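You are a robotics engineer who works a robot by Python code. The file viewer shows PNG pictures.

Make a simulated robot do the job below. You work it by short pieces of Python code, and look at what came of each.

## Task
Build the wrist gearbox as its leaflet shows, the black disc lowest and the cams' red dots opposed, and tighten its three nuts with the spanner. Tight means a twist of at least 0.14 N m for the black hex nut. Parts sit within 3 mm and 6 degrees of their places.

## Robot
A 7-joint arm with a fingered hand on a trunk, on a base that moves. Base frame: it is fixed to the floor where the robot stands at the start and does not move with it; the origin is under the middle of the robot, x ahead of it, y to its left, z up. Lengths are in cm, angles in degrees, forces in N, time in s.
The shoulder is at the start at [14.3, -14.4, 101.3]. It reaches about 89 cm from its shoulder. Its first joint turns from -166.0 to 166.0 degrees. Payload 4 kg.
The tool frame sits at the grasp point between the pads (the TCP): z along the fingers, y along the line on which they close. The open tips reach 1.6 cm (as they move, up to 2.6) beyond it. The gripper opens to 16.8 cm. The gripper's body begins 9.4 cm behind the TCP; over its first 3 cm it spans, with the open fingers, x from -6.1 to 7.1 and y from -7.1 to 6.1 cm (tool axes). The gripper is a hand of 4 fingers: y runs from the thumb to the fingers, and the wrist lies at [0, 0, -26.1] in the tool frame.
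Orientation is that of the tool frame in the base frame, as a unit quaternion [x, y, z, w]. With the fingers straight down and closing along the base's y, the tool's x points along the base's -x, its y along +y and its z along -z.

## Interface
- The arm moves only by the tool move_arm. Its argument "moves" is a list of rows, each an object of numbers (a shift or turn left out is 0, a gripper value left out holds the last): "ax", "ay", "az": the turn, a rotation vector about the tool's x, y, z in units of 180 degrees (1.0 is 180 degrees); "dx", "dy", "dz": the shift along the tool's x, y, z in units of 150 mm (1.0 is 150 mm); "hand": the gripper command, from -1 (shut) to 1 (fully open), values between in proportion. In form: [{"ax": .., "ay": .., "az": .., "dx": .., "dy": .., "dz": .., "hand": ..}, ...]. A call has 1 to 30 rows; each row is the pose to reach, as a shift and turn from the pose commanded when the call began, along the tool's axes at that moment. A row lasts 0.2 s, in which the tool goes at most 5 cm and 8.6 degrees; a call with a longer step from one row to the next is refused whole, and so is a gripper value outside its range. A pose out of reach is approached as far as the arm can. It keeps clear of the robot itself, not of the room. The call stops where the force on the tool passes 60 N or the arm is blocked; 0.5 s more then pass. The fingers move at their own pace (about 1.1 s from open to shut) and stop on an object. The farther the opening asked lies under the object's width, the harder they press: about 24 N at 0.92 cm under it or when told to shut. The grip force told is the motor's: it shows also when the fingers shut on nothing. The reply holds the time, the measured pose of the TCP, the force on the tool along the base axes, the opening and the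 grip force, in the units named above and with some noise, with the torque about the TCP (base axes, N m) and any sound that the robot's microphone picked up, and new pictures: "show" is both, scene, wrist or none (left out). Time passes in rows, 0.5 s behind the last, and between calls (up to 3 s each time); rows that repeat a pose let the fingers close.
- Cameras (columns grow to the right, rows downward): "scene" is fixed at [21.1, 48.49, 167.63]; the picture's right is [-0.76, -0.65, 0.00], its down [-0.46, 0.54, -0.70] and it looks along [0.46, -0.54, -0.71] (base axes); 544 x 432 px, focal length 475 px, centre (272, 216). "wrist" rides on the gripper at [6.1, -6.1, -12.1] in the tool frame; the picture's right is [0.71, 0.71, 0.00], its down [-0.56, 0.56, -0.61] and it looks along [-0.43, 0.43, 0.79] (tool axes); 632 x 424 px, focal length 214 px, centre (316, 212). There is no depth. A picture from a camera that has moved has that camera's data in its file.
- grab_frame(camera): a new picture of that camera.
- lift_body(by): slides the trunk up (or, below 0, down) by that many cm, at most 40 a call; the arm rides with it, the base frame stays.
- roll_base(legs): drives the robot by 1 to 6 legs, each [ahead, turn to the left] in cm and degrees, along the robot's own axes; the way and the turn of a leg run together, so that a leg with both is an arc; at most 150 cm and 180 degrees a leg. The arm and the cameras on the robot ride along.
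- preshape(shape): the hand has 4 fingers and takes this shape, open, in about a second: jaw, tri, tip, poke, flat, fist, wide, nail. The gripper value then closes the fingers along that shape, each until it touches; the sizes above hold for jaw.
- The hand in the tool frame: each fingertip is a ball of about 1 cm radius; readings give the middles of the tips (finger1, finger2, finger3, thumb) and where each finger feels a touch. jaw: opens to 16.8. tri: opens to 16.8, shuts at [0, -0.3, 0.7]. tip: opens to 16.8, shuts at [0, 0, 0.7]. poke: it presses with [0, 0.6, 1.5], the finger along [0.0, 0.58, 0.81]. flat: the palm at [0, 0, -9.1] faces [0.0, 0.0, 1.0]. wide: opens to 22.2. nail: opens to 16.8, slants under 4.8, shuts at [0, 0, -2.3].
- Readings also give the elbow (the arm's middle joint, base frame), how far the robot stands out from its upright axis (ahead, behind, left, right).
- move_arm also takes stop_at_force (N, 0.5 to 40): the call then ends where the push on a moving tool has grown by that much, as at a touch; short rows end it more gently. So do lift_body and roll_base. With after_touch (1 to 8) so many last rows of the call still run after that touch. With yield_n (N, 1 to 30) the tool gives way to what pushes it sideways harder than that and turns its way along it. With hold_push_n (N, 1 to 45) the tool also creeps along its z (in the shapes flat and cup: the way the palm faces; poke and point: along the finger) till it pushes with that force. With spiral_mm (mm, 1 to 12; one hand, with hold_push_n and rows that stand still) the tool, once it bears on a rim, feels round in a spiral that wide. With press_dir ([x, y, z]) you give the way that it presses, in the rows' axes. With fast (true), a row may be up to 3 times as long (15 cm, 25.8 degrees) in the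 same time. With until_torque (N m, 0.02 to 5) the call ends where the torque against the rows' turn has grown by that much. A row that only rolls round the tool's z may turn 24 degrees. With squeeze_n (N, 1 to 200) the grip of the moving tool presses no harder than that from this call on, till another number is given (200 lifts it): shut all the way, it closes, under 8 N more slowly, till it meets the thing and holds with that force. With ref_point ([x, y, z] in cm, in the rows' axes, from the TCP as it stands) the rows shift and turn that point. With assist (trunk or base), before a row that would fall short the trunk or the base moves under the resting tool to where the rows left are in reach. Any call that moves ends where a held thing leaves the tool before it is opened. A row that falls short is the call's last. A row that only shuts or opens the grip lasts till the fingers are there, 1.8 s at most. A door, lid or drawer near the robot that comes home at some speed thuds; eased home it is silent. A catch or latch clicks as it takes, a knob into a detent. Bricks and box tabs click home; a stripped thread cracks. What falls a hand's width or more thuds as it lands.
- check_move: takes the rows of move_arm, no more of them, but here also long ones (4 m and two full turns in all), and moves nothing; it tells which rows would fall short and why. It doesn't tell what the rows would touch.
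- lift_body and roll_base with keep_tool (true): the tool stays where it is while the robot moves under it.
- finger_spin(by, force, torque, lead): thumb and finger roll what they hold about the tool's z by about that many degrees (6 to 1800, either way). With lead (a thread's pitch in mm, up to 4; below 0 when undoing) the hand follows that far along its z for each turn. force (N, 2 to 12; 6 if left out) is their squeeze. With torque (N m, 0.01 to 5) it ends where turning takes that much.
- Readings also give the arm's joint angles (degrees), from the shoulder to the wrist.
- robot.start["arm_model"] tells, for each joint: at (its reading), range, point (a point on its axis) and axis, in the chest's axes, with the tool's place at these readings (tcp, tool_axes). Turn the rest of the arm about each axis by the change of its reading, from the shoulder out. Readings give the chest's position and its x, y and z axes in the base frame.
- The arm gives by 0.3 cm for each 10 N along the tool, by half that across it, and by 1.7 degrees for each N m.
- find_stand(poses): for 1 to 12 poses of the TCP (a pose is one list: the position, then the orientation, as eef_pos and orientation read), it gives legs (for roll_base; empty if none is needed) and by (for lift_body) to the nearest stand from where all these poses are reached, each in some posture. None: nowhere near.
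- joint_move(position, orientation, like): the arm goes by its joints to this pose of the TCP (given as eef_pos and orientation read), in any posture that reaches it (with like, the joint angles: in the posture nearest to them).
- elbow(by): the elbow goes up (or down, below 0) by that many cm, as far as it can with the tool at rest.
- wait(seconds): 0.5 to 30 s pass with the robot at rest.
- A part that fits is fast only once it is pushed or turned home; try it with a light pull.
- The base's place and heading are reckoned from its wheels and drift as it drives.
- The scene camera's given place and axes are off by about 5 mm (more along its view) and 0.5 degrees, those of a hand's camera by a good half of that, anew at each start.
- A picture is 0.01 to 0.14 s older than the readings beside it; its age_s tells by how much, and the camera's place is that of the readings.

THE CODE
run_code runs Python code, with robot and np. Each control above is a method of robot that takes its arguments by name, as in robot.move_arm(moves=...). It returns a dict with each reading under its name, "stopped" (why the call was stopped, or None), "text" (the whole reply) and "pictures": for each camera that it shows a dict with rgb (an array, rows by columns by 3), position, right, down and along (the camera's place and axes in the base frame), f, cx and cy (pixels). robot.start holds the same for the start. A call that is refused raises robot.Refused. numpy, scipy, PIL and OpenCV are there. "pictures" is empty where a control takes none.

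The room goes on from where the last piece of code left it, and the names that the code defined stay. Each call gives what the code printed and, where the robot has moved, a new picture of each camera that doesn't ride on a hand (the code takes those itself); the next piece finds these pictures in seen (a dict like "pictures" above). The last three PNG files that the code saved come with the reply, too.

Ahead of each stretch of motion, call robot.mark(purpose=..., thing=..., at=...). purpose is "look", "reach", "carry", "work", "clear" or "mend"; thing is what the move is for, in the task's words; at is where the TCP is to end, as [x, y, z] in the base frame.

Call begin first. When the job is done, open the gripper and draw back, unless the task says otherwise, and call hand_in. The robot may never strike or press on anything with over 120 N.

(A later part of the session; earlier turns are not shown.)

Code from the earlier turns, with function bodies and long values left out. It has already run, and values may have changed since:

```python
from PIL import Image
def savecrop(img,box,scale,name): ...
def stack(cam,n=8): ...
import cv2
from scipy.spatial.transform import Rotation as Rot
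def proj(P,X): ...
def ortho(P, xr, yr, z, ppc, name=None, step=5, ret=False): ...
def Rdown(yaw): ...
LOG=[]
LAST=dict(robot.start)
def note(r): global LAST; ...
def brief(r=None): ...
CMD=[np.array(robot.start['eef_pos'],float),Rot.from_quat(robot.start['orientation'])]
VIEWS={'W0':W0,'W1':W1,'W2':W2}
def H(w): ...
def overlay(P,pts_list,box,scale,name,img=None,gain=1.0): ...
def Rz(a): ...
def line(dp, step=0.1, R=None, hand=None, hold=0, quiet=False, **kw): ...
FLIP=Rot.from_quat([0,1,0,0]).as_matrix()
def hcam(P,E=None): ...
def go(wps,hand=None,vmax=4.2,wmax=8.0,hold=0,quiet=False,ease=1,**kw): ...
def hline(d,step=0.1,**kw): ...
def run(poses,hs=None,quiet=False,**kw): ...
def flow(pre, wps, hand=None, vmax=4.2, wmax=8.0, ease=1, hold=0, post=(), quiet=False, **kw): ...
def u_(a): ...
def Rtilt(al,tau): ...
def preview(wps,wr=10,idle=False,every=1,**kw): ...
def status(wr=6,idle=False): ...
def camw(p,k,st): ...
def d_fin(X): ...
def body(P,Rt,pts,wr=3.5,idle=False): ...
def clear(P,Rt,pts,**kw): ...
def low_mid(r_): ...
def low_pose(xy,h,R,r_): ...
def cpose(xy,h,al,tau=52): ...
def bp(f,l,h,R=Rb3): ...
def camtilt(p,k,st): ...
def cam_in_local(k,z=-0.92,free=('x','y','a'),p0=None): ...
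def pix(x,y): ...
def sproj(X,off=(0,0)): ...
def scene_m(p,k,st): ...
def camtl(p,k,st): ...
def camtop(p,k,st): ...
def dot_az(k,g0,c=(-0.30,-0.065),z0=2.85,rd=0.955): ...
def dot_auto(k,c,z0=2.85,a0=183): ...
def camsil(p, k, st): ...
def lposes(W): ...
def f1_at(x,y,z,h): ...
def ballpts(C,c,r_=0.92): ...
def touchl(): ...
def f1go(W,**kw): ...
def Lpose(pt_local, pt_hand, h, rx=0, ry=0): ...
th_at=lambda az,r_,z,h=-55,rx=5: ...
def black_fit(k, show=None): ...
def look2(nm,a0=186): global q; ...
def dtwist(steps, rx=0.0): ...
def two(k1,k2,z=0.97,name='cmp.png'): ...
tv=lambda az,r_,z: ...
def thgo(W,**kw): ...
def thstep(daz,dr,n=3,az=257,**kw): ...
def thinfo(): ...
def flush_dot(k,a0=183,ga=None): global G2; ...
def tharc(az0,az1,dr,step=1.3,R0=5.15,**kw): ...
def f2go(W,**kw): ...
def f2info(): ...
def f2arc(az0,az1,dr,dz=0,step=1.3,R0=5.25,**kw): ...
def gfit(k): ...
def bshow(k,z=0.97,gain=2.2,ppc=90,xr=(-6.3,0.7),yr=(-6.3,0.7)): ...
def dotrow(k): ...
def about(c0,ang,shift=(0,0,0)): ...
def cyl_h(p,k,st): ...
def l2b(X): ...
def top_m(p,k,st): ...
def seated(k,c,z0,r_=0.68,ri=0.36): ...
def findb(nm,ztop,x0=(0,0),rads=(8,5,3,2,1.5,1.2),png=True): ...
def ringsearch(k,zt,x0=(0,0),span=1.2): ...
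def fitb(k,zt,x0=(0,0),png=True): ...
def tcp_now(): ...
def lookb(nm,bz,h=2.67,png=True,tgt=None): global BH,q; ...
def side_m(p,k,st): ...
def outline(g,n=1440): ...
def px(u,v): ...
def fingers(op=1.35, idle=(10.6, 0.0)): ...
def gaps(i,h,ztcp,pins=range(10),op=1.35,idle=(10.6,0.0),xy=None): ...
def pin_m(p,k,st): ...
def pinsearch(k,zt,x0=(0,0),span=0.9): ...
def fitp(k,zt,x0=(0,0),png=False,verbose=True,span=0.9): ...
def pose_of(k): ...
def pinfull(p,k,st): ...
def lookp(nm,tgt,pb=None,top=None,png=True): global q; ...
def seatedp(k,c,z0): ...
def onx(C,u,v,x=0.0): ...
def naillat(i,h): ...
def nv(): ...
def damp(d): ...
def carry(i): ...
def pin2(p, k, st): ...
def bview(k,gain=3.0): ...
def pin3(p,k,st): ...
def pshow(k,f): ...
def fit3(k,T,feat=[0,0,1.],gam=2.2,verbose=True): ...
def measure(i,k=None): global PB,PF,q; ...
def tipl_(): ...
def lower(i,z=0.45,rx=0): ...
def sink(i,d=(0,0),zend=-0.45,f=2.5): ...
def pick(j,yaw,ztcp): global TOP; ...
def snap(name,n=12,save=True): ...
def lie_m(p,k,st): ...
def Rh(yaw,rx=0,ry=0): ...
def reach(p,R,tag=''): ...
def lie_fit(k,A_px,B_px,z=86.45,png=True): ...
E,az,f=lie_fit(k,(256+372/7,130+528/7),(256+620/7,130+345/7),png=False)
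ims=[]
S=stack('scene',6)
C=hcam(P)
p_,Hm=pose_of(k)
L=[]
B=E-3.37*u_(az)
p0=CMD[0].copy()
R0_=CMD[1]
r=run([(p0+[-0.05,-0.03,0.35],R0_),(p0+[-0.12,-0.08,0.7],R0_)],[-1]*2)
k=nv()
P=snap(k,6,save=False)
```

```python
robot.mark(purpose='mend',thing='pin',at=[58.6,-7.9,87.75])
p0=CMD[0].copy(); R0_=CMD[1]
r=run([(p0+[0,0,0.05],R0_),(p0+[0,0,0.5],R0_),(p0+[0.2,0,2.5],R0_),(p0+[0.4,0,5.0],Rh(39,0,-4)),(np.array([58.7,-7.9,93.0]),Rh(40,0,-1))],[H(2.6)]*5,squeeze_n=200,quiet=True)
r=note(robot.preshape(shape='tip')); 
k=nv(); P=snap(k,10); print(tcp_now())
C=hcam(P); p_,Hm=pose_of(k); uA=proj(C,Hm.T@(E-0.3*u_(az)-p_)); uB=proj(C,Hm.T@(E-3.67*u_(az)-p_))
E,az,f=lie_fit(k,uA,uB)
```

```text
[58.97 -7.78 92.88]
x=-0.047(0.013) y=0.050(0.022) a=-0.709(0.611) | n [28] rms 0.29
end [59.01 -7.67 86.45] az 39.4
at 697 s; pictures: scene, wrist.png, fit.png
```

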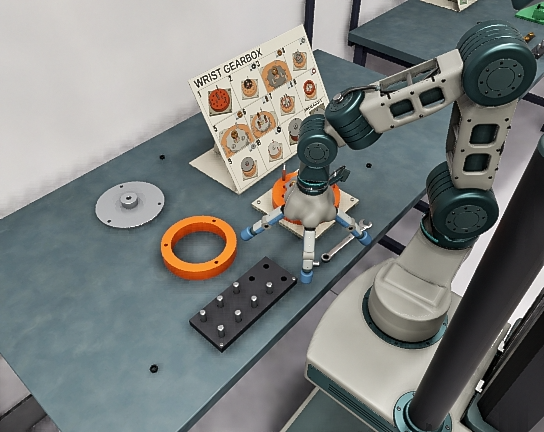

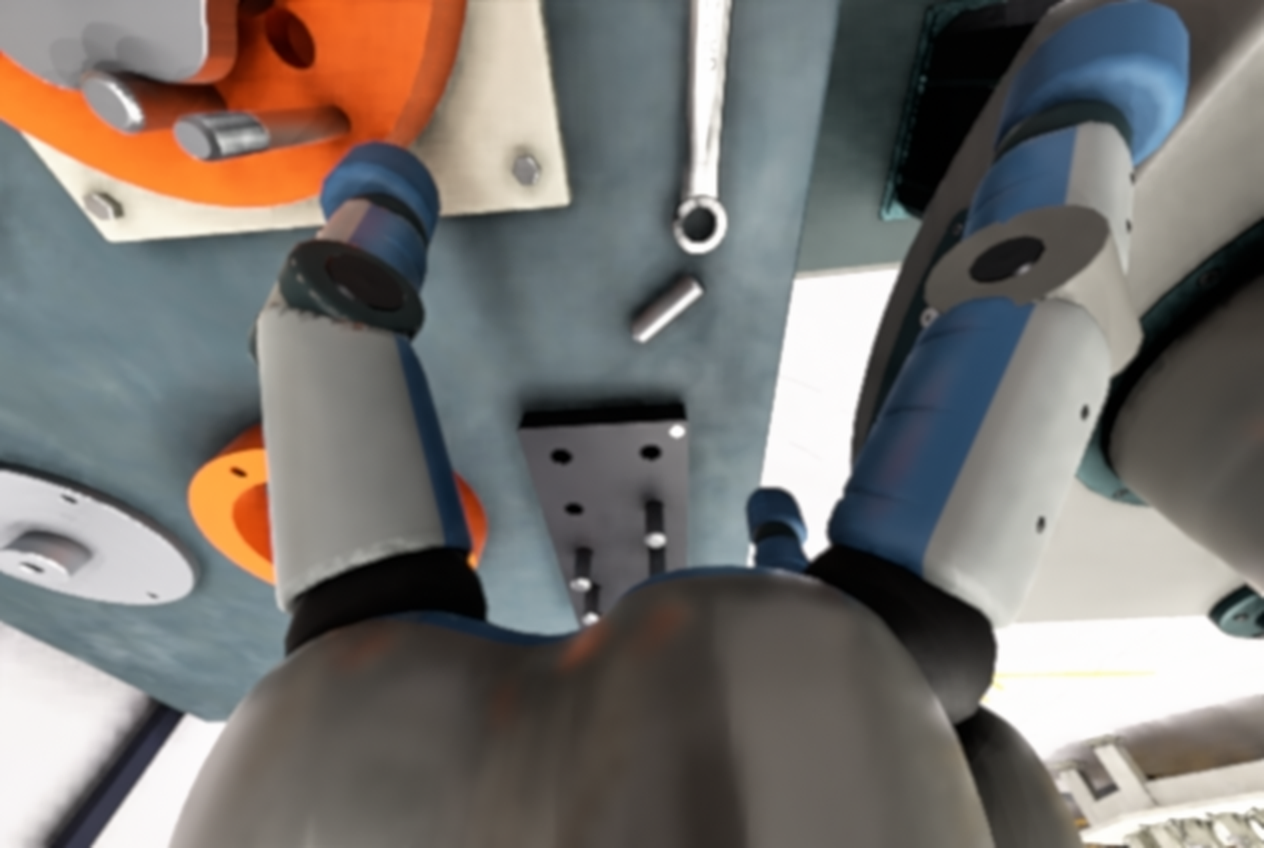

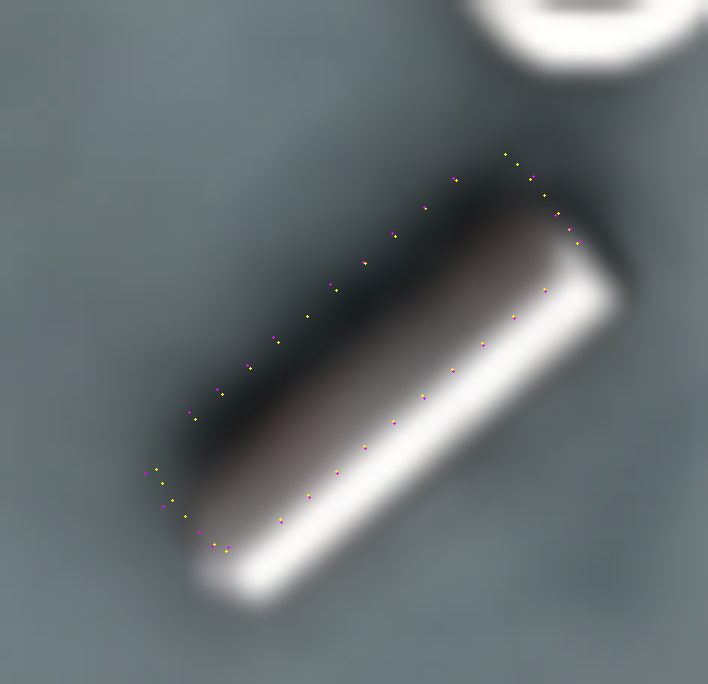

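```python
import inspect
k=nv(); P=snap(k,16)
r=robot.grab_frame(camera='scene')
from PIL import Image
pic=r['pictures']['scene'] if 'pictures' in r else r
Image.fromarray(pic['rgb']).resize((1088,864),Image.LANCZOS).save('scene.png')
print(k)
print(LAST['text'])
```

```text
W358
t: 696.5
eef_pos: [58.95, -7.8, 92.91]
orientation: [-0.343, 0.939, 0.005, 0.012]
ft_force: [-0.6, -0.1, 0.2]
ft_torque: [-0.03, 0.02, 0.03]
grip_width: 16.49
finger_force: 0.1
shape: tip
fingertips: [[12.34, -0.01, -1.29], [-0.08, 8.78, 0.79], [-12.4, -0.04, -1.29], [-0.06, -9.14, 0.86]]
joint angles: [85.6, -119.5, -1.7, 131.8, -0.2, 48.6, -94.4]
elbow: [38.92, -22.23, 134.77]
trunk travel left (down, up): [-56.8, 2.2]
robot x, y, heading: [28.71, -7.7, 1.8]
stands out: [41.5, 26.3, 26.7, 26.7]
chest position: [28.8, -7.61, 108.42]
chest axes: [[0.9996, 0.0299, 0.0], [-0.0299, 0.9996, 0.0], [0.0, 0.0, 1.0]]
stops so far: 2, the hardest at 87 N
at 697 s; pictures: wrist.png, scene.png
```

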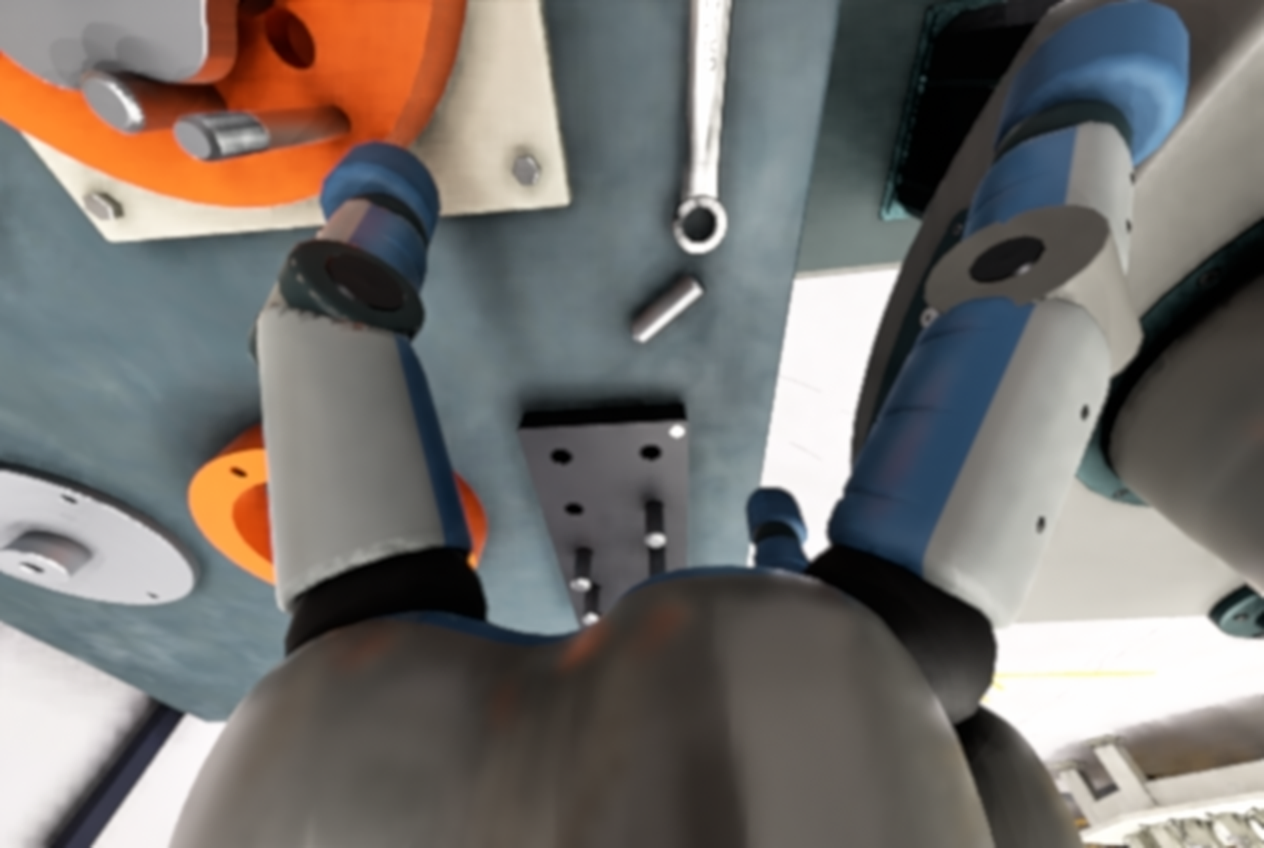

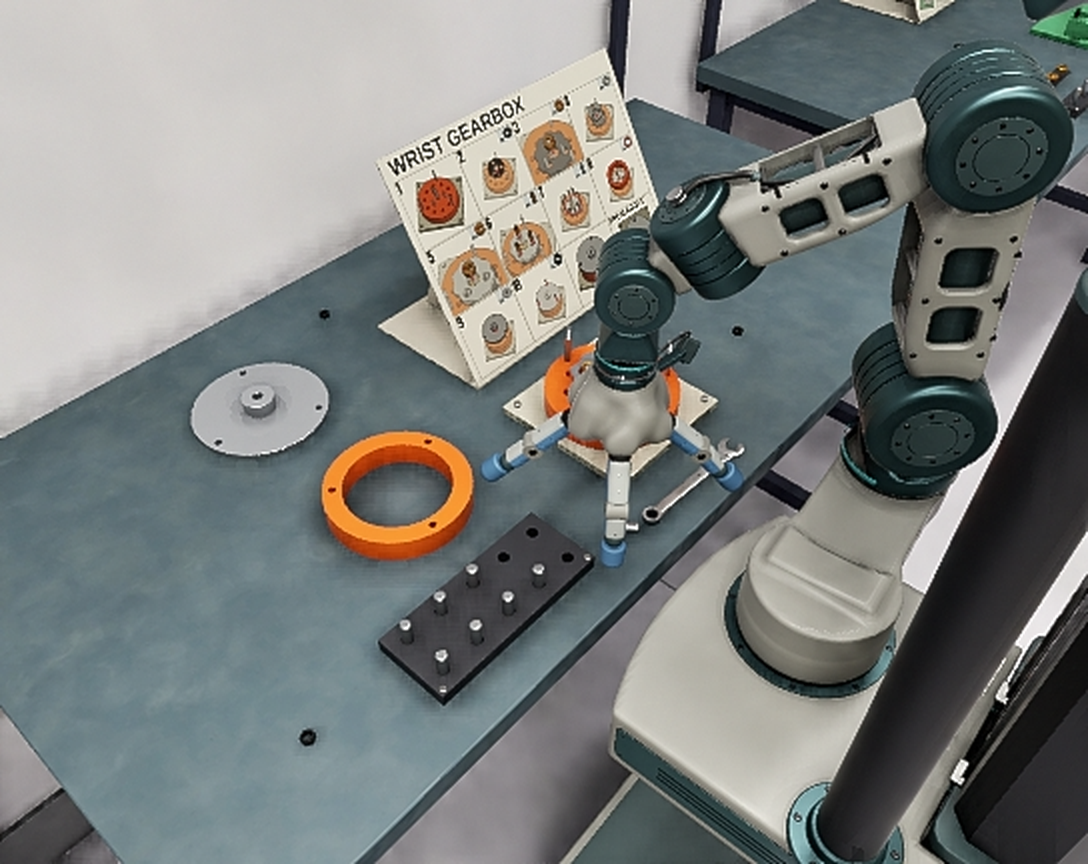

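```python
k='W358'
def wcam(k):
    p_,Hm=pose_of(k); C=hcam(VIEWS[k]); return dict(C,position=p_+Hm@C['position'],right=Hm@C['right'],down=Hm@C['down'],along=Hm@C['along'],rgb=VIEWS[k]['rgb'])
Cw=wcam(k)
a=ortho(Cw,(52,68),(-15,2),86.45,50,'o1.png',step=1)
savecrop(VIEWS[k]['rgb'],(305,90,375,180),10,'crop.png')
for i,r in enumerate(LOG):
    R=Rot.from_quat(r['orientation']); t=np.degrees(np.arccos(-R.as_matrix()[2,2]))
    if t>35 and r.get('touch') and any(x is not None for x in r['touch']):
        tp=[(np.array(r['eef_pos'])+R.apply(x)).round(2).tolist() for x in r['fingertips']]
        to=[None if x is None else (np.array(r['eef_pos'])+R.apply(x)).round(2).tolist() for x in r['touch']]
        print(i,r['t'],r['shape'],'t%.0f'%t,'F',r['ft_force'],'ff',r['finger_force'],'tipz',[x[2] for x in tp],'rel',[None if o is None else (np.array(o)-x).round(2).tolist() for o,x in zip(to,tp)])
```

```text
code454:9: RuntimeWarning: invalid value encountered in arccos
  R=Rot.from_quat(r['orientation']); t=np.degrees(np.arccos(-R.as_matrix()[2,2]))
252 396.4 jaw t52 F [-0.5, -0.9, 2.3] ff 0.1 tipz [91.1, 87.07, 87.0, 91.08] rel [None, [-0.01, 0.62, -1.2], [0.6, 0.33, -0.89], None]
253 397.5 jaw t52 F [0.4, 0.0, 0.4] ff 0.2 tipz [90.0, 87.01, 87.02, 89.82] rel [None, [-0.67, 0.46, -0.3], [0.56, -0.2, -0.34], None]
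254 408.6 jaw t52 F [-0.8, -0.8, -0.4] ff 4.0 tipz [89.91, 87.5, 87.66, 89.86] rel [None, [-0.38, 0.61, -0.08], [0.24, -0.58, -0.14], None]
255 411.6 jaw t52 F [0.7, -0.1, 0.8] ff 4.1 tipz [89.32, 87.07, 87.03, 89.25] rel [None, [-0.46, 0.57, -0.14], [0.37, -0.69, -0.11], None]
259 424.5 jaw t55 F [0.1, 0.5, 0.2] ff 0.1 tipz [90.35, 88.19, 88.16, 90.43] rel [None, [-0.58, 0.44, -0.01], [0.69, -0.34, -0.06], None]
260 425.6 jaw t55 F [0.1, 0.0, 0.0] ff 3.9 tipz [89.99, 88.35, 88.22, 89.91] rel [None, [-0.64, 0.44, -0.11], [0.7, -0.3, 0.02], None]
261 430.7 jaw t52 F [0.7, -0.5, 0.1] ff 4.4 tipz [90.29, 88.72, 88.58, 90.21] rel [None, [-0.42, 0.66, -0.12], [0.36, -0.48, 0.01], None]
262 434.9 jaw t58 F [-0.5, 0.3, 0.7] ff 4.1 tipz [89.82, 88.11, 87.97, 89.73] rel [None, [-0.43, 0.69, -0.19], [0.42, -0.45, 0.04], None]
at 697 s; pictures: o1.png, crop.png
```

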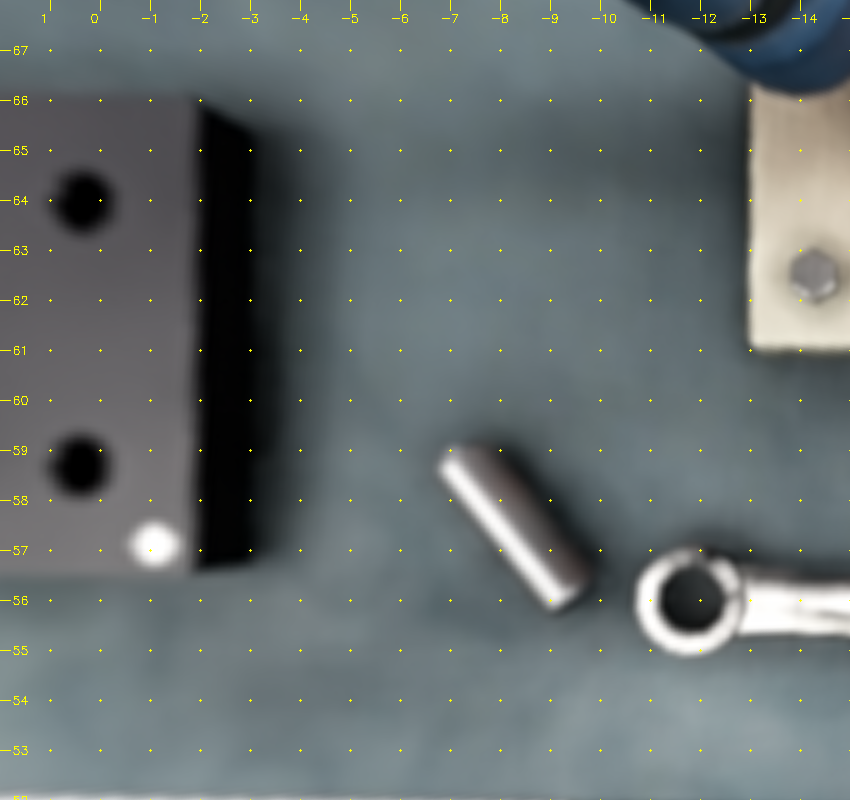

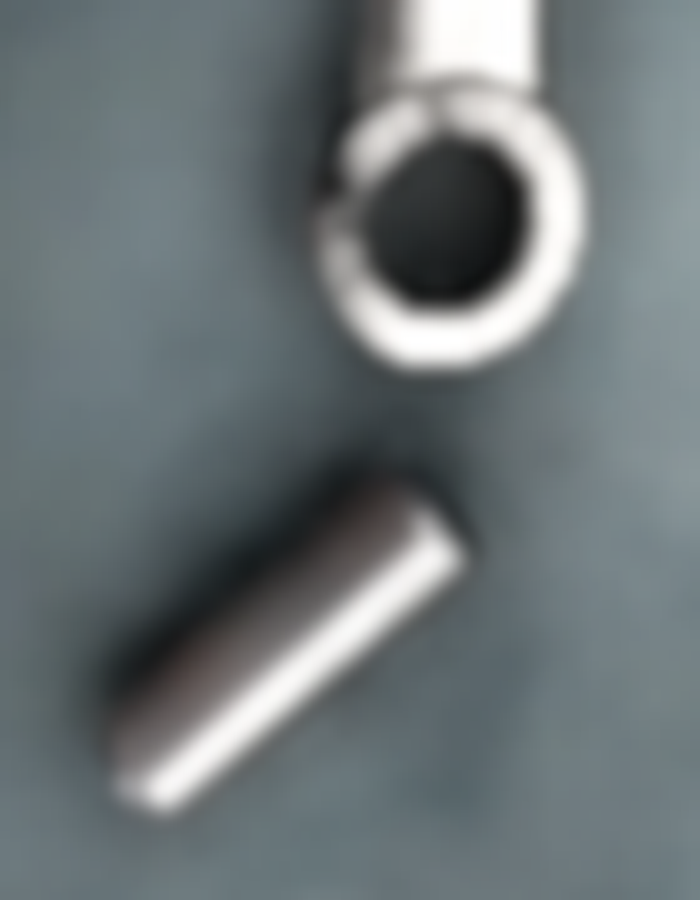

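```python
E,az,f=lie_fit('W358',(319.7,169.3),(349,141.5))
a=ortho(Cw,(55,68),(-5,6),87.55,60,'o1.png',step=1)
c_=np.array(LAST['chest position']); Rc_=np.array(LAST['chest axes']).T
for al in (135,90):
  for t in (50,-33):
    R=Rtilt(al,t); p=np.array([65.9,-2.7,88.05] if t>0 else [63.8,-0.5,90.3])-R.apply(low_mid(2.0))
    reach(p,R,'al %d t %d'%(al,t))
```

```text
x=0.262(0.017) y=0.895(0.028) a=4.592(0.824) | n [13] rms 0.26
end [58.71 -6.83 86.45] az 44.7
al 135 t 50 [[-20, 56, 32, 120, -33, 75, -6], [20, 0, 29, 129, -45, 61, 14], [50, -43, 38, 115, -58, 55, 36], [80, -78, 55, 82, -79, 57, 65]]
al 135 t -33 [[-103, 90, 4, 147, 28, 10, 5], [20, -113, 6, 144, 34, 51, 73], [50, -135, 20, 125, 41, 51, 58]]
al 90 t 50 [[-60, 124, 44, 104, -64, 67, 36], [-20, 86, 24, 138, -40, 58, 8], [80, -69, 29, 133, -53, 19, 53], [110, -100, 40, 109, -57, 25, 65]]
al 90 t -33 [[-100, 82, 23, 120, 43, 41, 37], [-60, 29, 6, 146, 37, 41, 56], [20, -89, 17, 126, 26, 66, 95], [50, -118, 33, 101, 40, 73, 79]]
at 697 s; pictures: fit.png, o1.png
```

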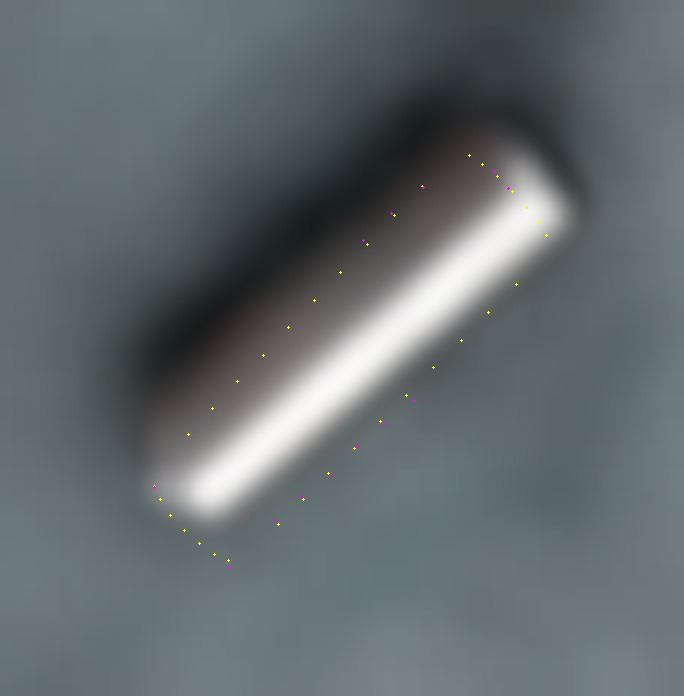

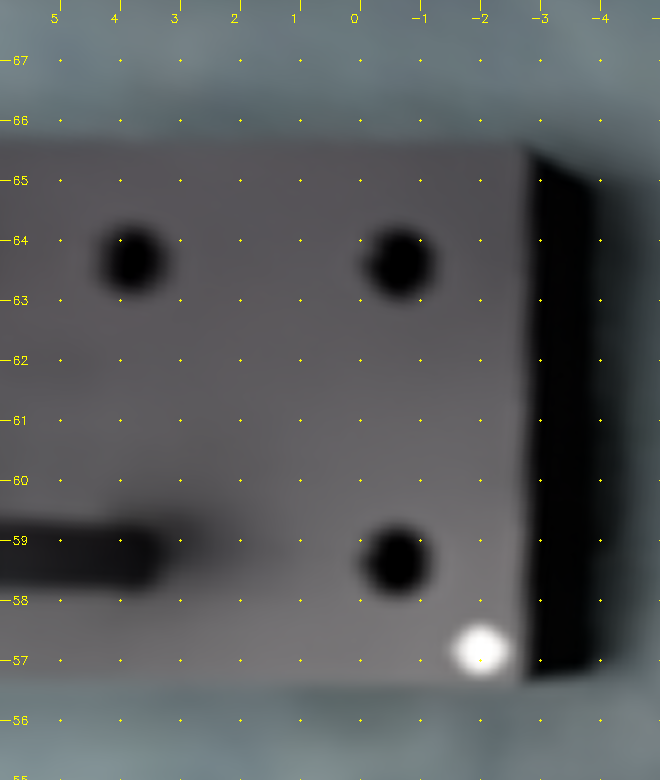

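```python
robot.mark(purpose='mend',thing='fallen ring pin',at=[57.58,-8.33,87.8])
r=note(robot.preshape(shape='jaw')); brief(r)
R0=Rdown(39.6)
r=go([(np.array([57.75,-8.25,91.6]),R0),(np.array([57.58,-8.33,89.6]),R0)],hand=H(4.15),vmax=1.0,squeeze_n=200)
print(LAST['fingertips'])
k=nv(); snap(k,16,save=False); Cw=wcam(k); print(k,pose_of(k)[0])
def hortho(k,z,name,half=5,ppc=80,c=(0,0),marks=()):
    # view from above in the hand's heading: up = hand x, left = hand y; z is a base height
    p_,Hm=pose_of(k); Cw=wcam(k); yaw=np.degrees(np.arctan2(Hm[1,0],Hm[0,0])); Rr=Rz(yaw)
    C=dict(Cw,position=Rr.T@(Cw['position']-[p_[0],p_[1],0]),right=Rr.T@Cw['right'],down=Rr.T@Cw['down'],along=Rr.T@Cw['along'])
    a=ortho(C,(c[0]-half,c[0]+half),(c[1]-half,c[1]+half),z,ppc,None,step=1)
    for m in marks:
        m=Rr.T@(np.array([m[0],m[1],0])-[p_[0],p_[1],0]); cv2.drawMarker(a,(int(round((c[1]+half-m[1])*ppc)),int(round((c[0]+half-m[0])*ppc))),(255,0,255),cv2.MARKER_CROSS,12,1)
    Image.fromarray(a).save(name); return yaw
def tips_b(k):
    p_,Hm=pose_of(k); return np.array([p_+Hm@FLIP@np.array(t) for t in VIEWS[k]['rd']['fingertips']])
print(hortho(k,86.45,'o1.png',marks=tips_b(k)))
savecrop(VIEWS[k]['rgb'],(250,90,400,230),6,'crop.png')
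```

```text
t 697.4 pos [58.95, -7.8, 92.91] yaw 40.1 tilt 1.5 F [0.1, 0.4, 0.6] T [-0.01, 0.0, -0.02] w 16.7 ff 0.0 stop None q [85.6, -119.5, -1.7, 131.8, -0.2, 48.6, -94.4]
    stops so far: 2, the hardest at 87 N
t 698.9 pos [57.92, -8.18, 89.49] yaw 39.8 tilt 0.4 F [0.3, -0.8, -0.7] T [0.01, 0.01, 0.01] w 7.68 ff 0.0 stop None q [85.3, -120.0, 1.9, 136.1, -0.1, 41.7, -93.2]
    joints allow a turn about the tool's z of: [270.0, -80.0]
    stops so far: 2, the hardest at 87 N
[[5.18, 0.04, 0.64], [0.0, 5.06, 0.69], [-4.79, 0.01, 0.72], [-0.05, -4.63, 0.71]]
W359 [57.89 -8.21 89.5 ]
39.685171941728676
at 699 s; pictures: scene, o1.png, crop.png
```

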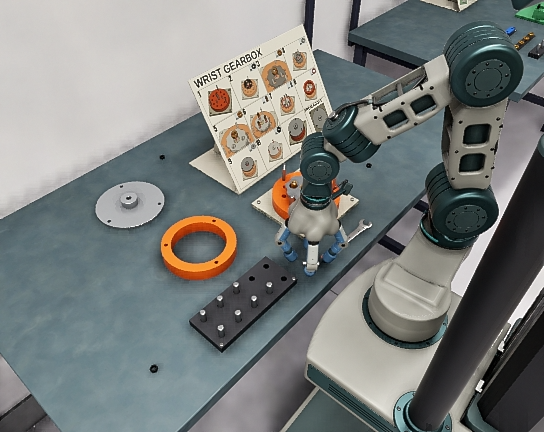

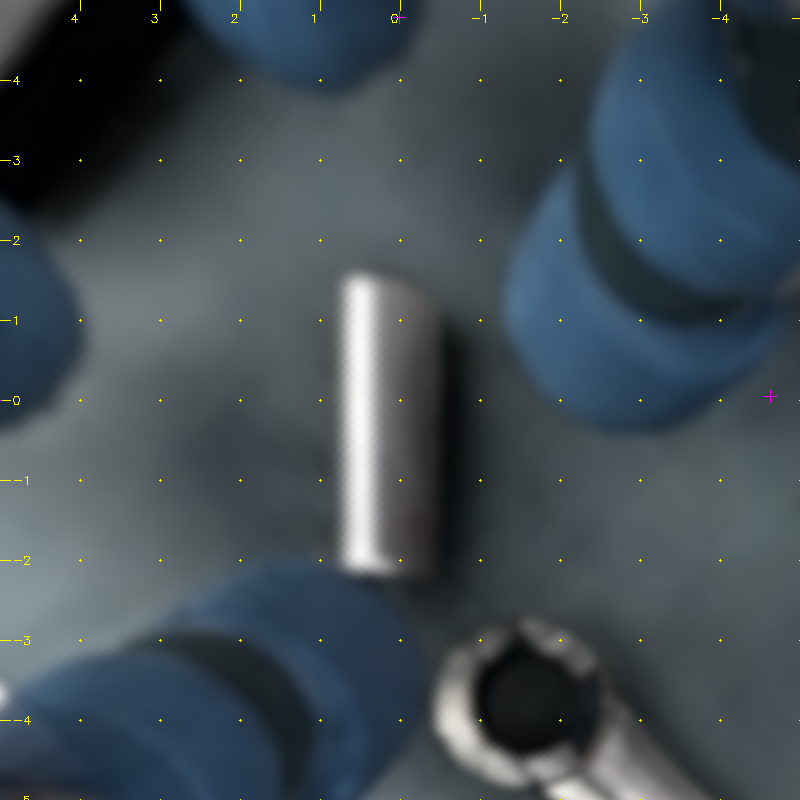

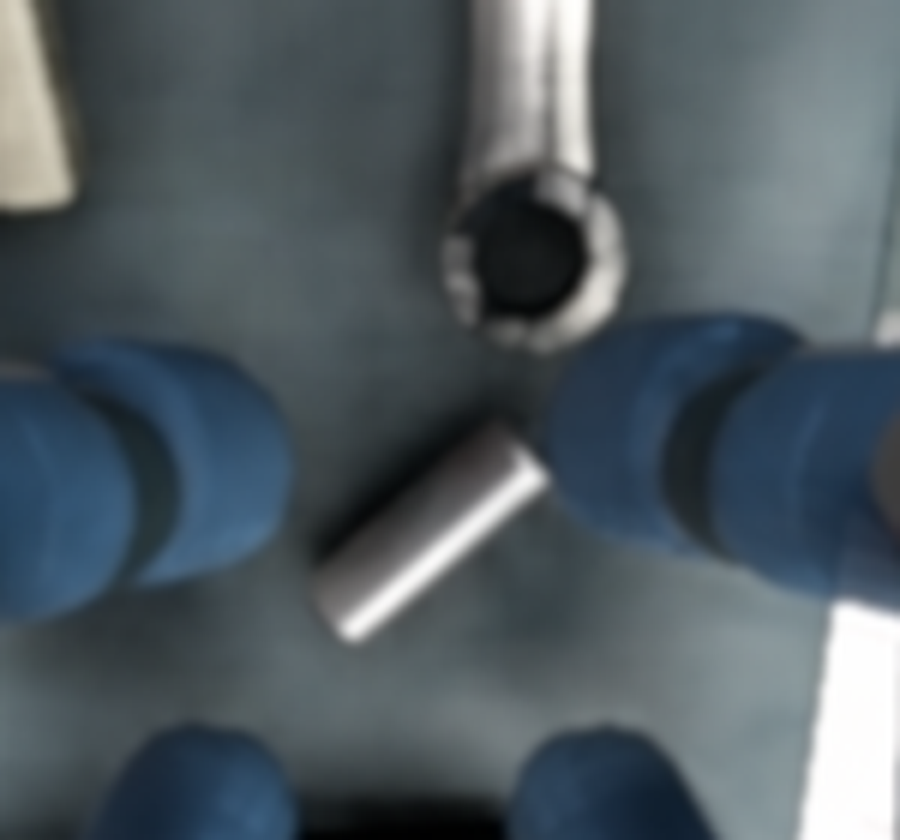

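```python
r=line([-0.05,0.03,-1.3],step=0.45,hand=None)
print(LAST['fingertips'],LAST.get('touch'))
k=nv(); snap(k,16,save=False); print(k,pose_of(k)[0])
print(hortho(k,86.45,'o1.png',marks=tips_b(k)))
```

```text
t 700.3 pos [57.73, -8.14, 88.27] yaw 39.8 tilt 0.3 F [0.1, 0.0, 0.6] T [-0.02, 0.0, 0.01] w 4.16 ff 0.3 stop None q [84.9, -119.9, 3.7, 137.2, -0.1, 38.8, -93.0]
    joints allow a turn about the tool's z of: [270.0, -80.0]
    stops so far: 2, the hardest at 87 N
[[2.92, -0.07, 0.67], [-0.04, 3.03, 0.65], [-2.94, 0.0, 0.65], [0.01, -3.09, 0.66]] None
W360 [57.71 -8.13 88.29]
39.68507668733237
at 700 s; pictures: scene, o1.png
```

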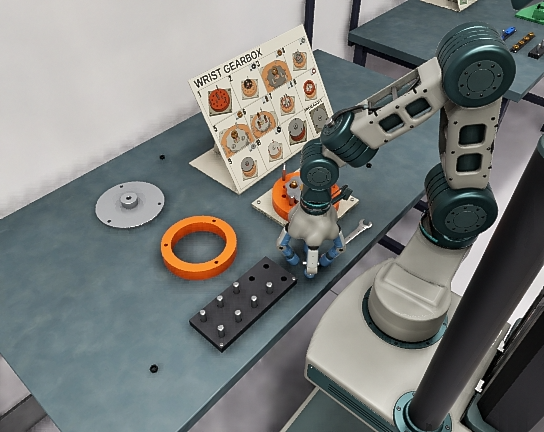

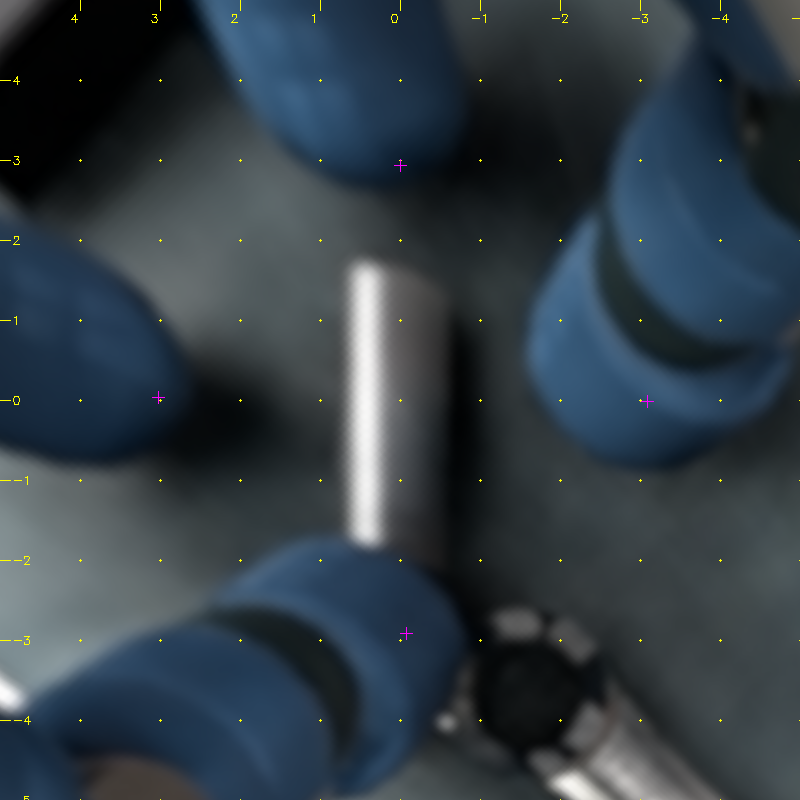

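```python
r=hline([-0.08,0,-0.7],step=0.1,hand=None,stop_at_force=1.5); print(LAST['fingertips'],LAST.get('touch'))
r=run([(CMD[0].copy(),CMD[1])]*3,[H(2.9)]*3,squeeze_n=6); print(LAST.get('touch'))
k=nv(); snap(k,16,save=False); print(k,pose_of(k)[0])
print(hortho(k,86.45,'o1.png',marks=tips_b(k)))
```

```text
t 702.1 pos [57.71, -8.23, 87.75] yaw 39.8 tilt 0.3 F [-0.3, -0.8, 0.9] T [-0.04, 0.03, 0.02] w 4.16 ff 0.2 stop stopped in row 7: the force on the tool changed by as much as was asked; the commanded pose now lies on the row's line, as far along as the tool got q [84.8, -119.7, 4.5, 137.6, -0.1, 37.6, -93.1]
    touch: [[3.01, -0.13, 1.59], [0.6, 3.09, 1.75], -, -]
    joints allow a turn about the tool's z of: [270.0, -80.0]
    stops so far: 2, the hardest at 87 N
    stopped in row 7: the force on the tool changed by as much as was asked; the commanded pose now lies on the row's line, as far along as the tool got
[[2.92, -0.07, 0.67], [-0.04, 3.03, 0.65], [-2.94, 0.0, 0.65], [0.01, -3.09, 0.66]] [[3.01, -0.13, 1.59], [0.6, 3.09, 1.75], None, None]
t 707.7 pos [57.7, -8.24, 87.75] yaw 39.8 tilt 0.4 F [-0.2, 0.3, -0.2] T [-0.02, 0.0, 0.0] w 3.3 ff 6.0 stop None q [84.8, -119.7, 4.5, 137.7, -0.1, 37.5, -93.0]
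    mean force: [0.03, 0.0, -0.14]
    touch: [[1.92, -0.02, 0.73], -, [-1.8, -0.01, 0.62], -]
    joints allow a turn about the tool's z of: [270.0, -80.0]
    stops so far: 2, the hardest at 87 N
   tips [[2.72, 0.04, 0.57], [-0.04, 1.82, 0.4], [-2.62, 0.06, 0.61], [0.06, -2.12, 0.52]]
[[1.92, -0.02, 0.73], None, [-1.8, -0.01, 0.62], None]
W361 [57.74 -8.17 87.76]
39.77014640232568
at 708 s; pictures: scene, o1.png
```

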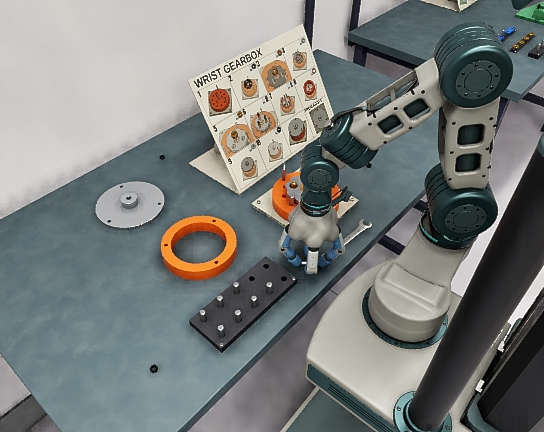

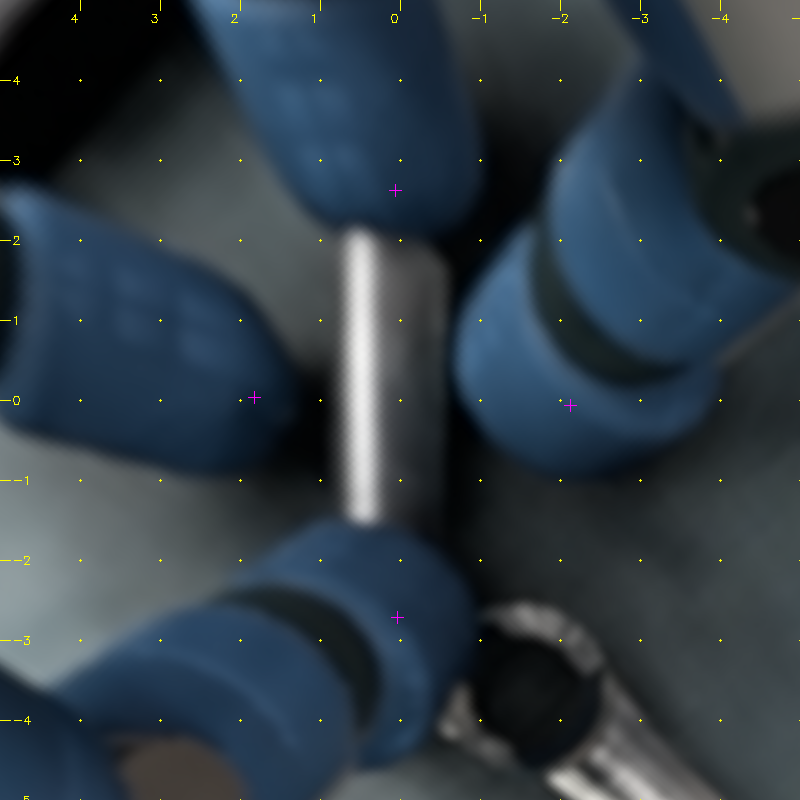

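```python
CORN=np.array([65.62,-2.8,87.55]); tg=CORN+0.8*u_(135)+[0,0,2.5]
robot.mark(purpose='mend',thing='fallen ring pin',at=[float(tg[0]),float(tg[1]),89.35])
p0=CMD[0].copy()
pre=[(p0+[0,0,0.5],CMD[1]),(p0+[0,0,1.3],CMD[1])]
wps=[(p0+[1.2,0.6,2.6],Rdown(28)),(np.array([*(tg-0.8*u_(45))[:2],90.6]),Rdown(-35)),(tg,Rdown(-45))]
r=flow(pre,wps,hand=None,vmax=1.5,wmax=7.5); print(LAST['fingertips'],LAST.get('touch'))
k=nv(); snap(k,16,save=False); print(k,pose_of(k)[0])
print(hortho(k,87.55,'o1.png',marks=[CORN]))
print(hortho(k,pose_of(k)[0][2]-1.3,'o2.png',marks=tips_b(k)))
```

```text
t 711.2 pos [65.11, -2.13, 90.25] yaw -44.8 tilt 0.5 F [1.0, 0.4, -0.8] T [0.03, 0.0, -0.02] w 3.3 ff 6.2 stop None q [79.1, -116.4, 15.8, 115.9, 0.4, 48.5, -6.3]
    touch: [[1.89, -0.02, 0.71], -, [-1.87, 0.01, 0.73], -]
    joints allow a turn about the tool's z of: [180.0, -170.0]
    stops so far: 2, the hardest at 87 N
[[2.72, 0.04, 0.57], [-0.04, 1.82, 0.4], [-2.62, 0.06, 0.61], [0.06, -2.12, 0.52]] [[1.89, -0.02, 0.71], None, [-1.87, 0.01, 0.73], None]
W362 [65.07 -2.1  90.22]
-44.90796559062896
-44.90796559062896
at 711 s; pictures: scene, o1.png, o2.png
```

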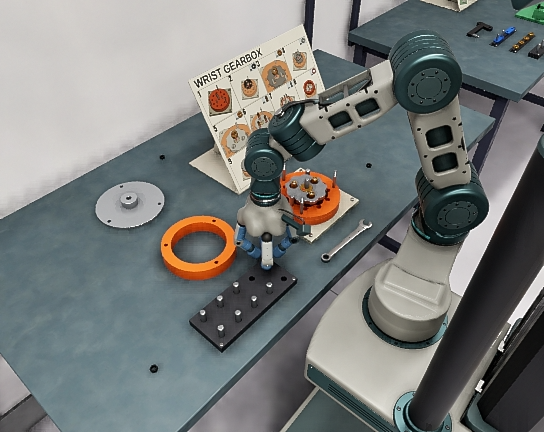

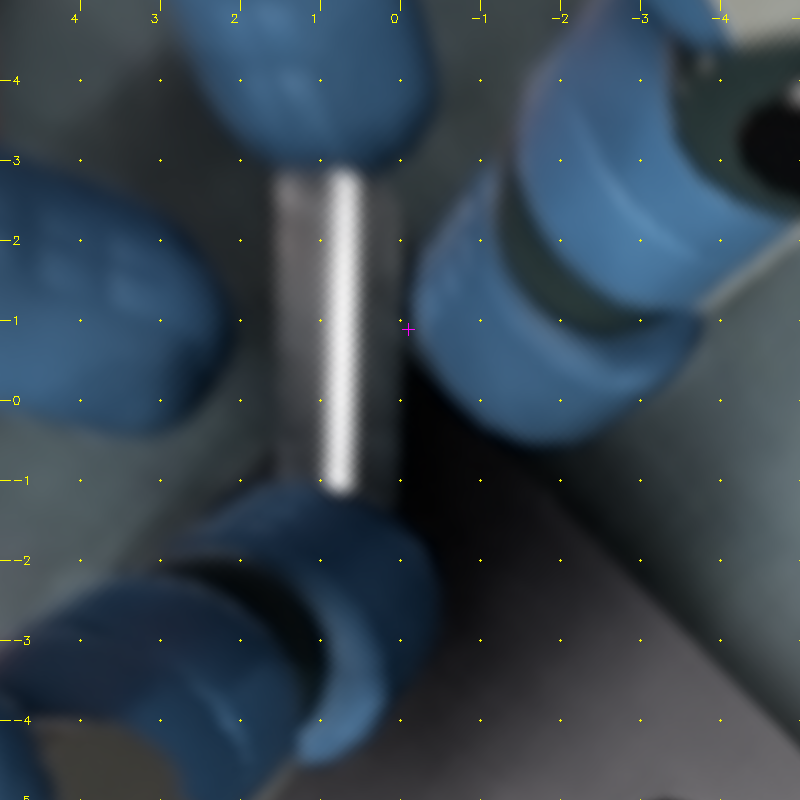

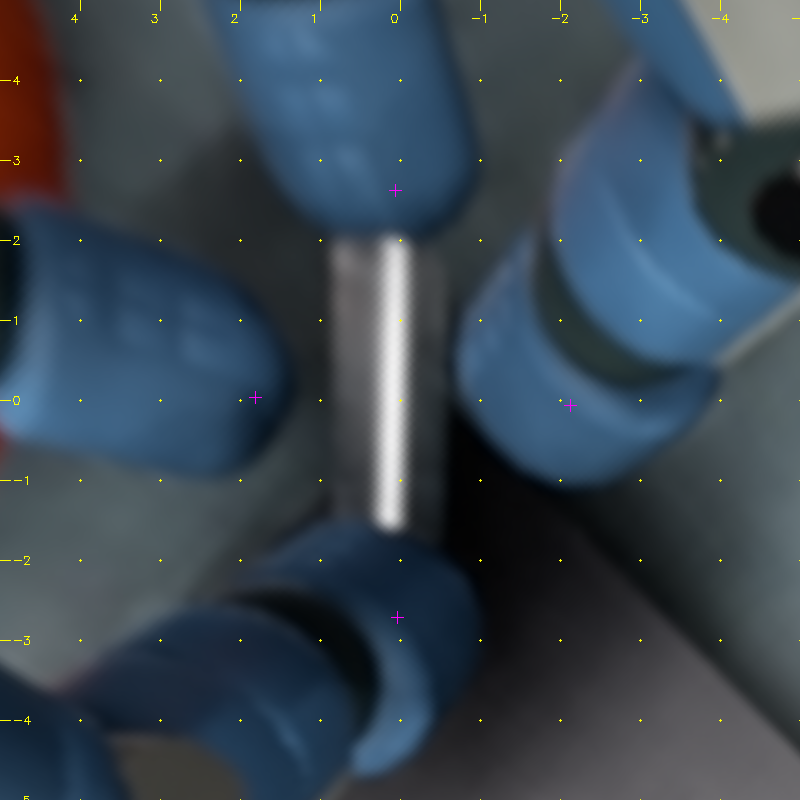

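```python
r=hline([-0.1,-0.08,-1.05],step=0.1,hand=None,stop_at_force=1.2); print(LAST['fingertips'],LAST.get('touch'))
k=nv(); snap(k,16,save=False); print(k,pose_of(k)[0])
print(hortho(k,87.55,'o1.png',half=7,ppc=60,marks=[CORN,CORN+[-2,2.12,0],CORN+[-4,0,0],CORN+[0,6,0]]))
```

```text
t 713.5 pos [64.98, -2.15, 89.53] yaw -44.8 tilt 0.5 F [0.3, -0.2, 0.1] T [-0.01, 0.01, -0.01] w 3.31 ff 5.6 stop stopped in row 9: the force on the tool changed by as much as was asked; the commanded pose now lies on the row's line, as far along as the tool got q [79.1, -116.4, 16.5, 116.6, 0.4, 47.1, -6.4]
    touch: [[1.98, 0.01, 0.73], -, [-1.84, 0.02, 0.69], -]
    joints allow a turn about the tool's z of: [180.0, -170.0]
    stops so far: 2, the hardest at 87 N
    stopped in row 9: the force on the tool changed by as much as was asked; the commanded pose now lies on the row's line, as far along as the tool got
[[2.72, 0.04, 0.57], [-0.04, 1.82, 0.4], [-2.62, 0.06, 0.61], [0.06, -2.12, 0.52]] [[1.98, 0.01, 0.73], None, [-1.84, 0.02, 0.69], None]
W363 [64.98 -2.2  89.52]
-44.77180116642291
at 714 s; pictures: scene, o1.png
```

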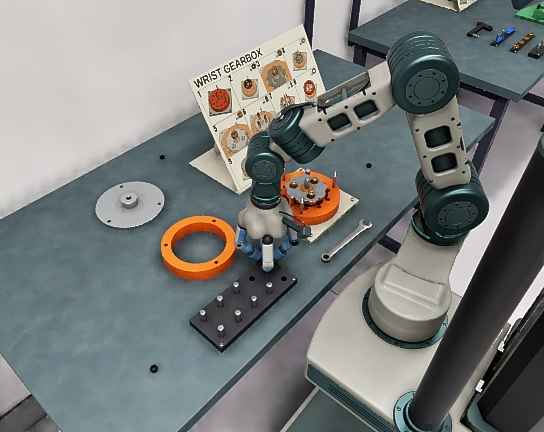

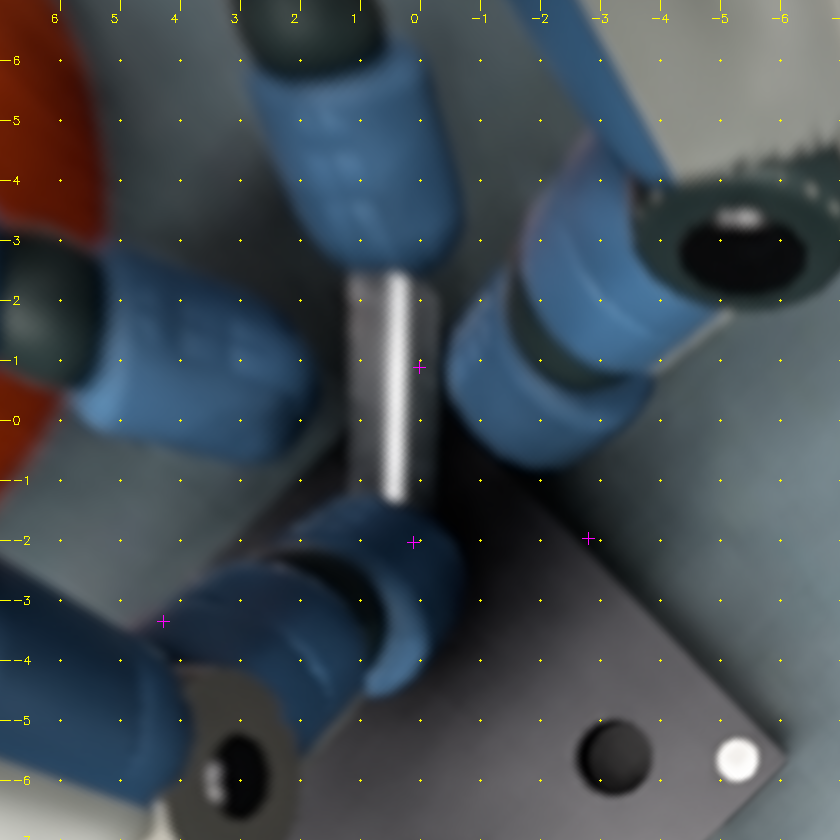

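```python
r=hline([0,0.04,-0.32],step=0.06,hand=None,stop_at_force=1.6); print(LAST['fingertips'],LAST.get('touch'))
k=nv(); snap(k,16,save=False); print(k,pose_of(k)[0])
print(hortho(k,88.0,'o1.png',half=5,ppc=80,marks=[CORN]))
```

```text
t 714.7 pos [64.98, -2.15, 89.52] yaw -44.8 tilt 0.5 F [0.1, 0.3, 1.3] T [-0.02, -0.02, 0.02] w 3.31 ff 5.9 stop stopped in row 3: the force on the tool changed by as much as was asked; the commanded pose now lies on the row's line, as far along as the tool got q [79.0, -116.4, 16.5, 116.7, 0.4, 47.0, -6.4]
    touch: [[1.98, -0.03, 0.76], -, [-1.9, -0.05, 0.69], -]
    joints allow a turn about the tool's z of: [180.0, -170.0]
    stops so far: 2, the hardest at 87 N
    stopped in row 3: the force on the tool changed by as much as was asked; the commanded pose now lies on the row's line, as far along as the tool got
[[2.71, 0.04, 0.58], [-0.04, 1.82, 0.4], [-2.62, 0.06, 0.61], [0.06, -2.12, 0.52]] [[1.98, -0.03, 0.76], None, [-1.9, -0.05, 0.69], None]
W364 [64.98 -2.19 89.51]
-44.77180116642291
at 715 s; pictures: scene, o1.png
```

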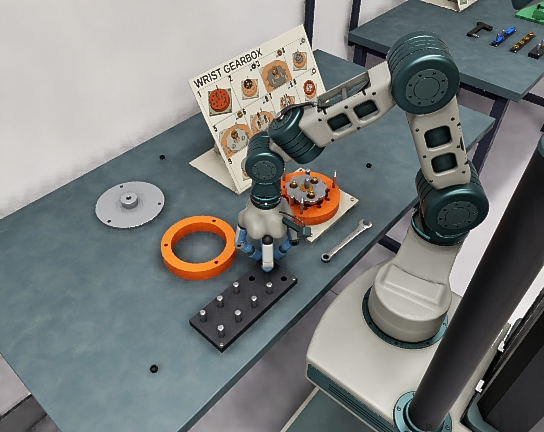

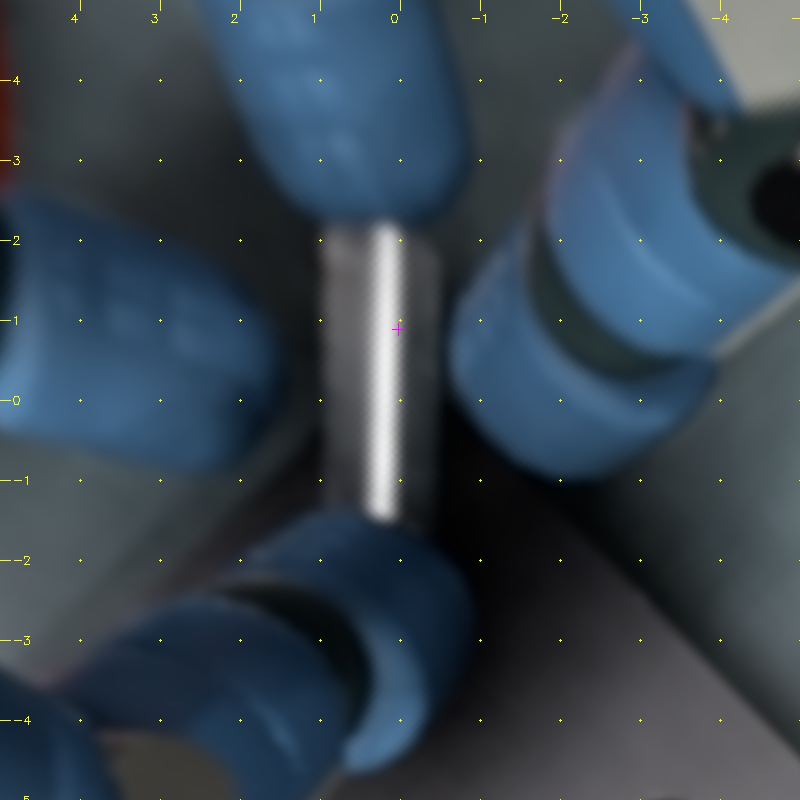

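```python
p0=CMD[0].copy(); R0=CMD[1]
r=run([(p0,R0),(p0,R0),(p0+[0,0,0.3],R0),(p0+[0,0,1.2],R0),(p0+[0,0,2.3],R0)],[H(4.3)]*5,squeeze_n=200)
k=nv(); snap(k,16,save=False); print(k,pose_of(k)[0])
print(hortho(k,88.2,'o1.png',half=5,ppc=80,marks=[CORN]))
print(hortho(k,87.7,'o2.png',half=5,ppc=80,marks=[CORN]))
```

```text
t 716.5 pos [64.97, -2.22, 91.67] yaw -44.8 tilt 0.4 F [0.0, 0.1, -0.8] T [0.04, 0.04, -0.01] w 4.24 ff 0.1 stop None q [78.5, -116.0, 13.4, 115.8, 0.4, 51.0, -6.3]
    joints allow a turn about the tool's z of: [180.0, -170.0]
    stops so far: 2, the hardest at 87 N
   tips [[3.08, -0.06, 0.63], [-0.03, 3.12, 0.72], [-3.07, -0.05, 0.65], [0.04, -3.02, 0.71]]
W365 [64.96 -2.2  91.73]
-44.77190116255429
-44.77190116255429
at 717 s; pictures: scene, o1.png, o2.png
```

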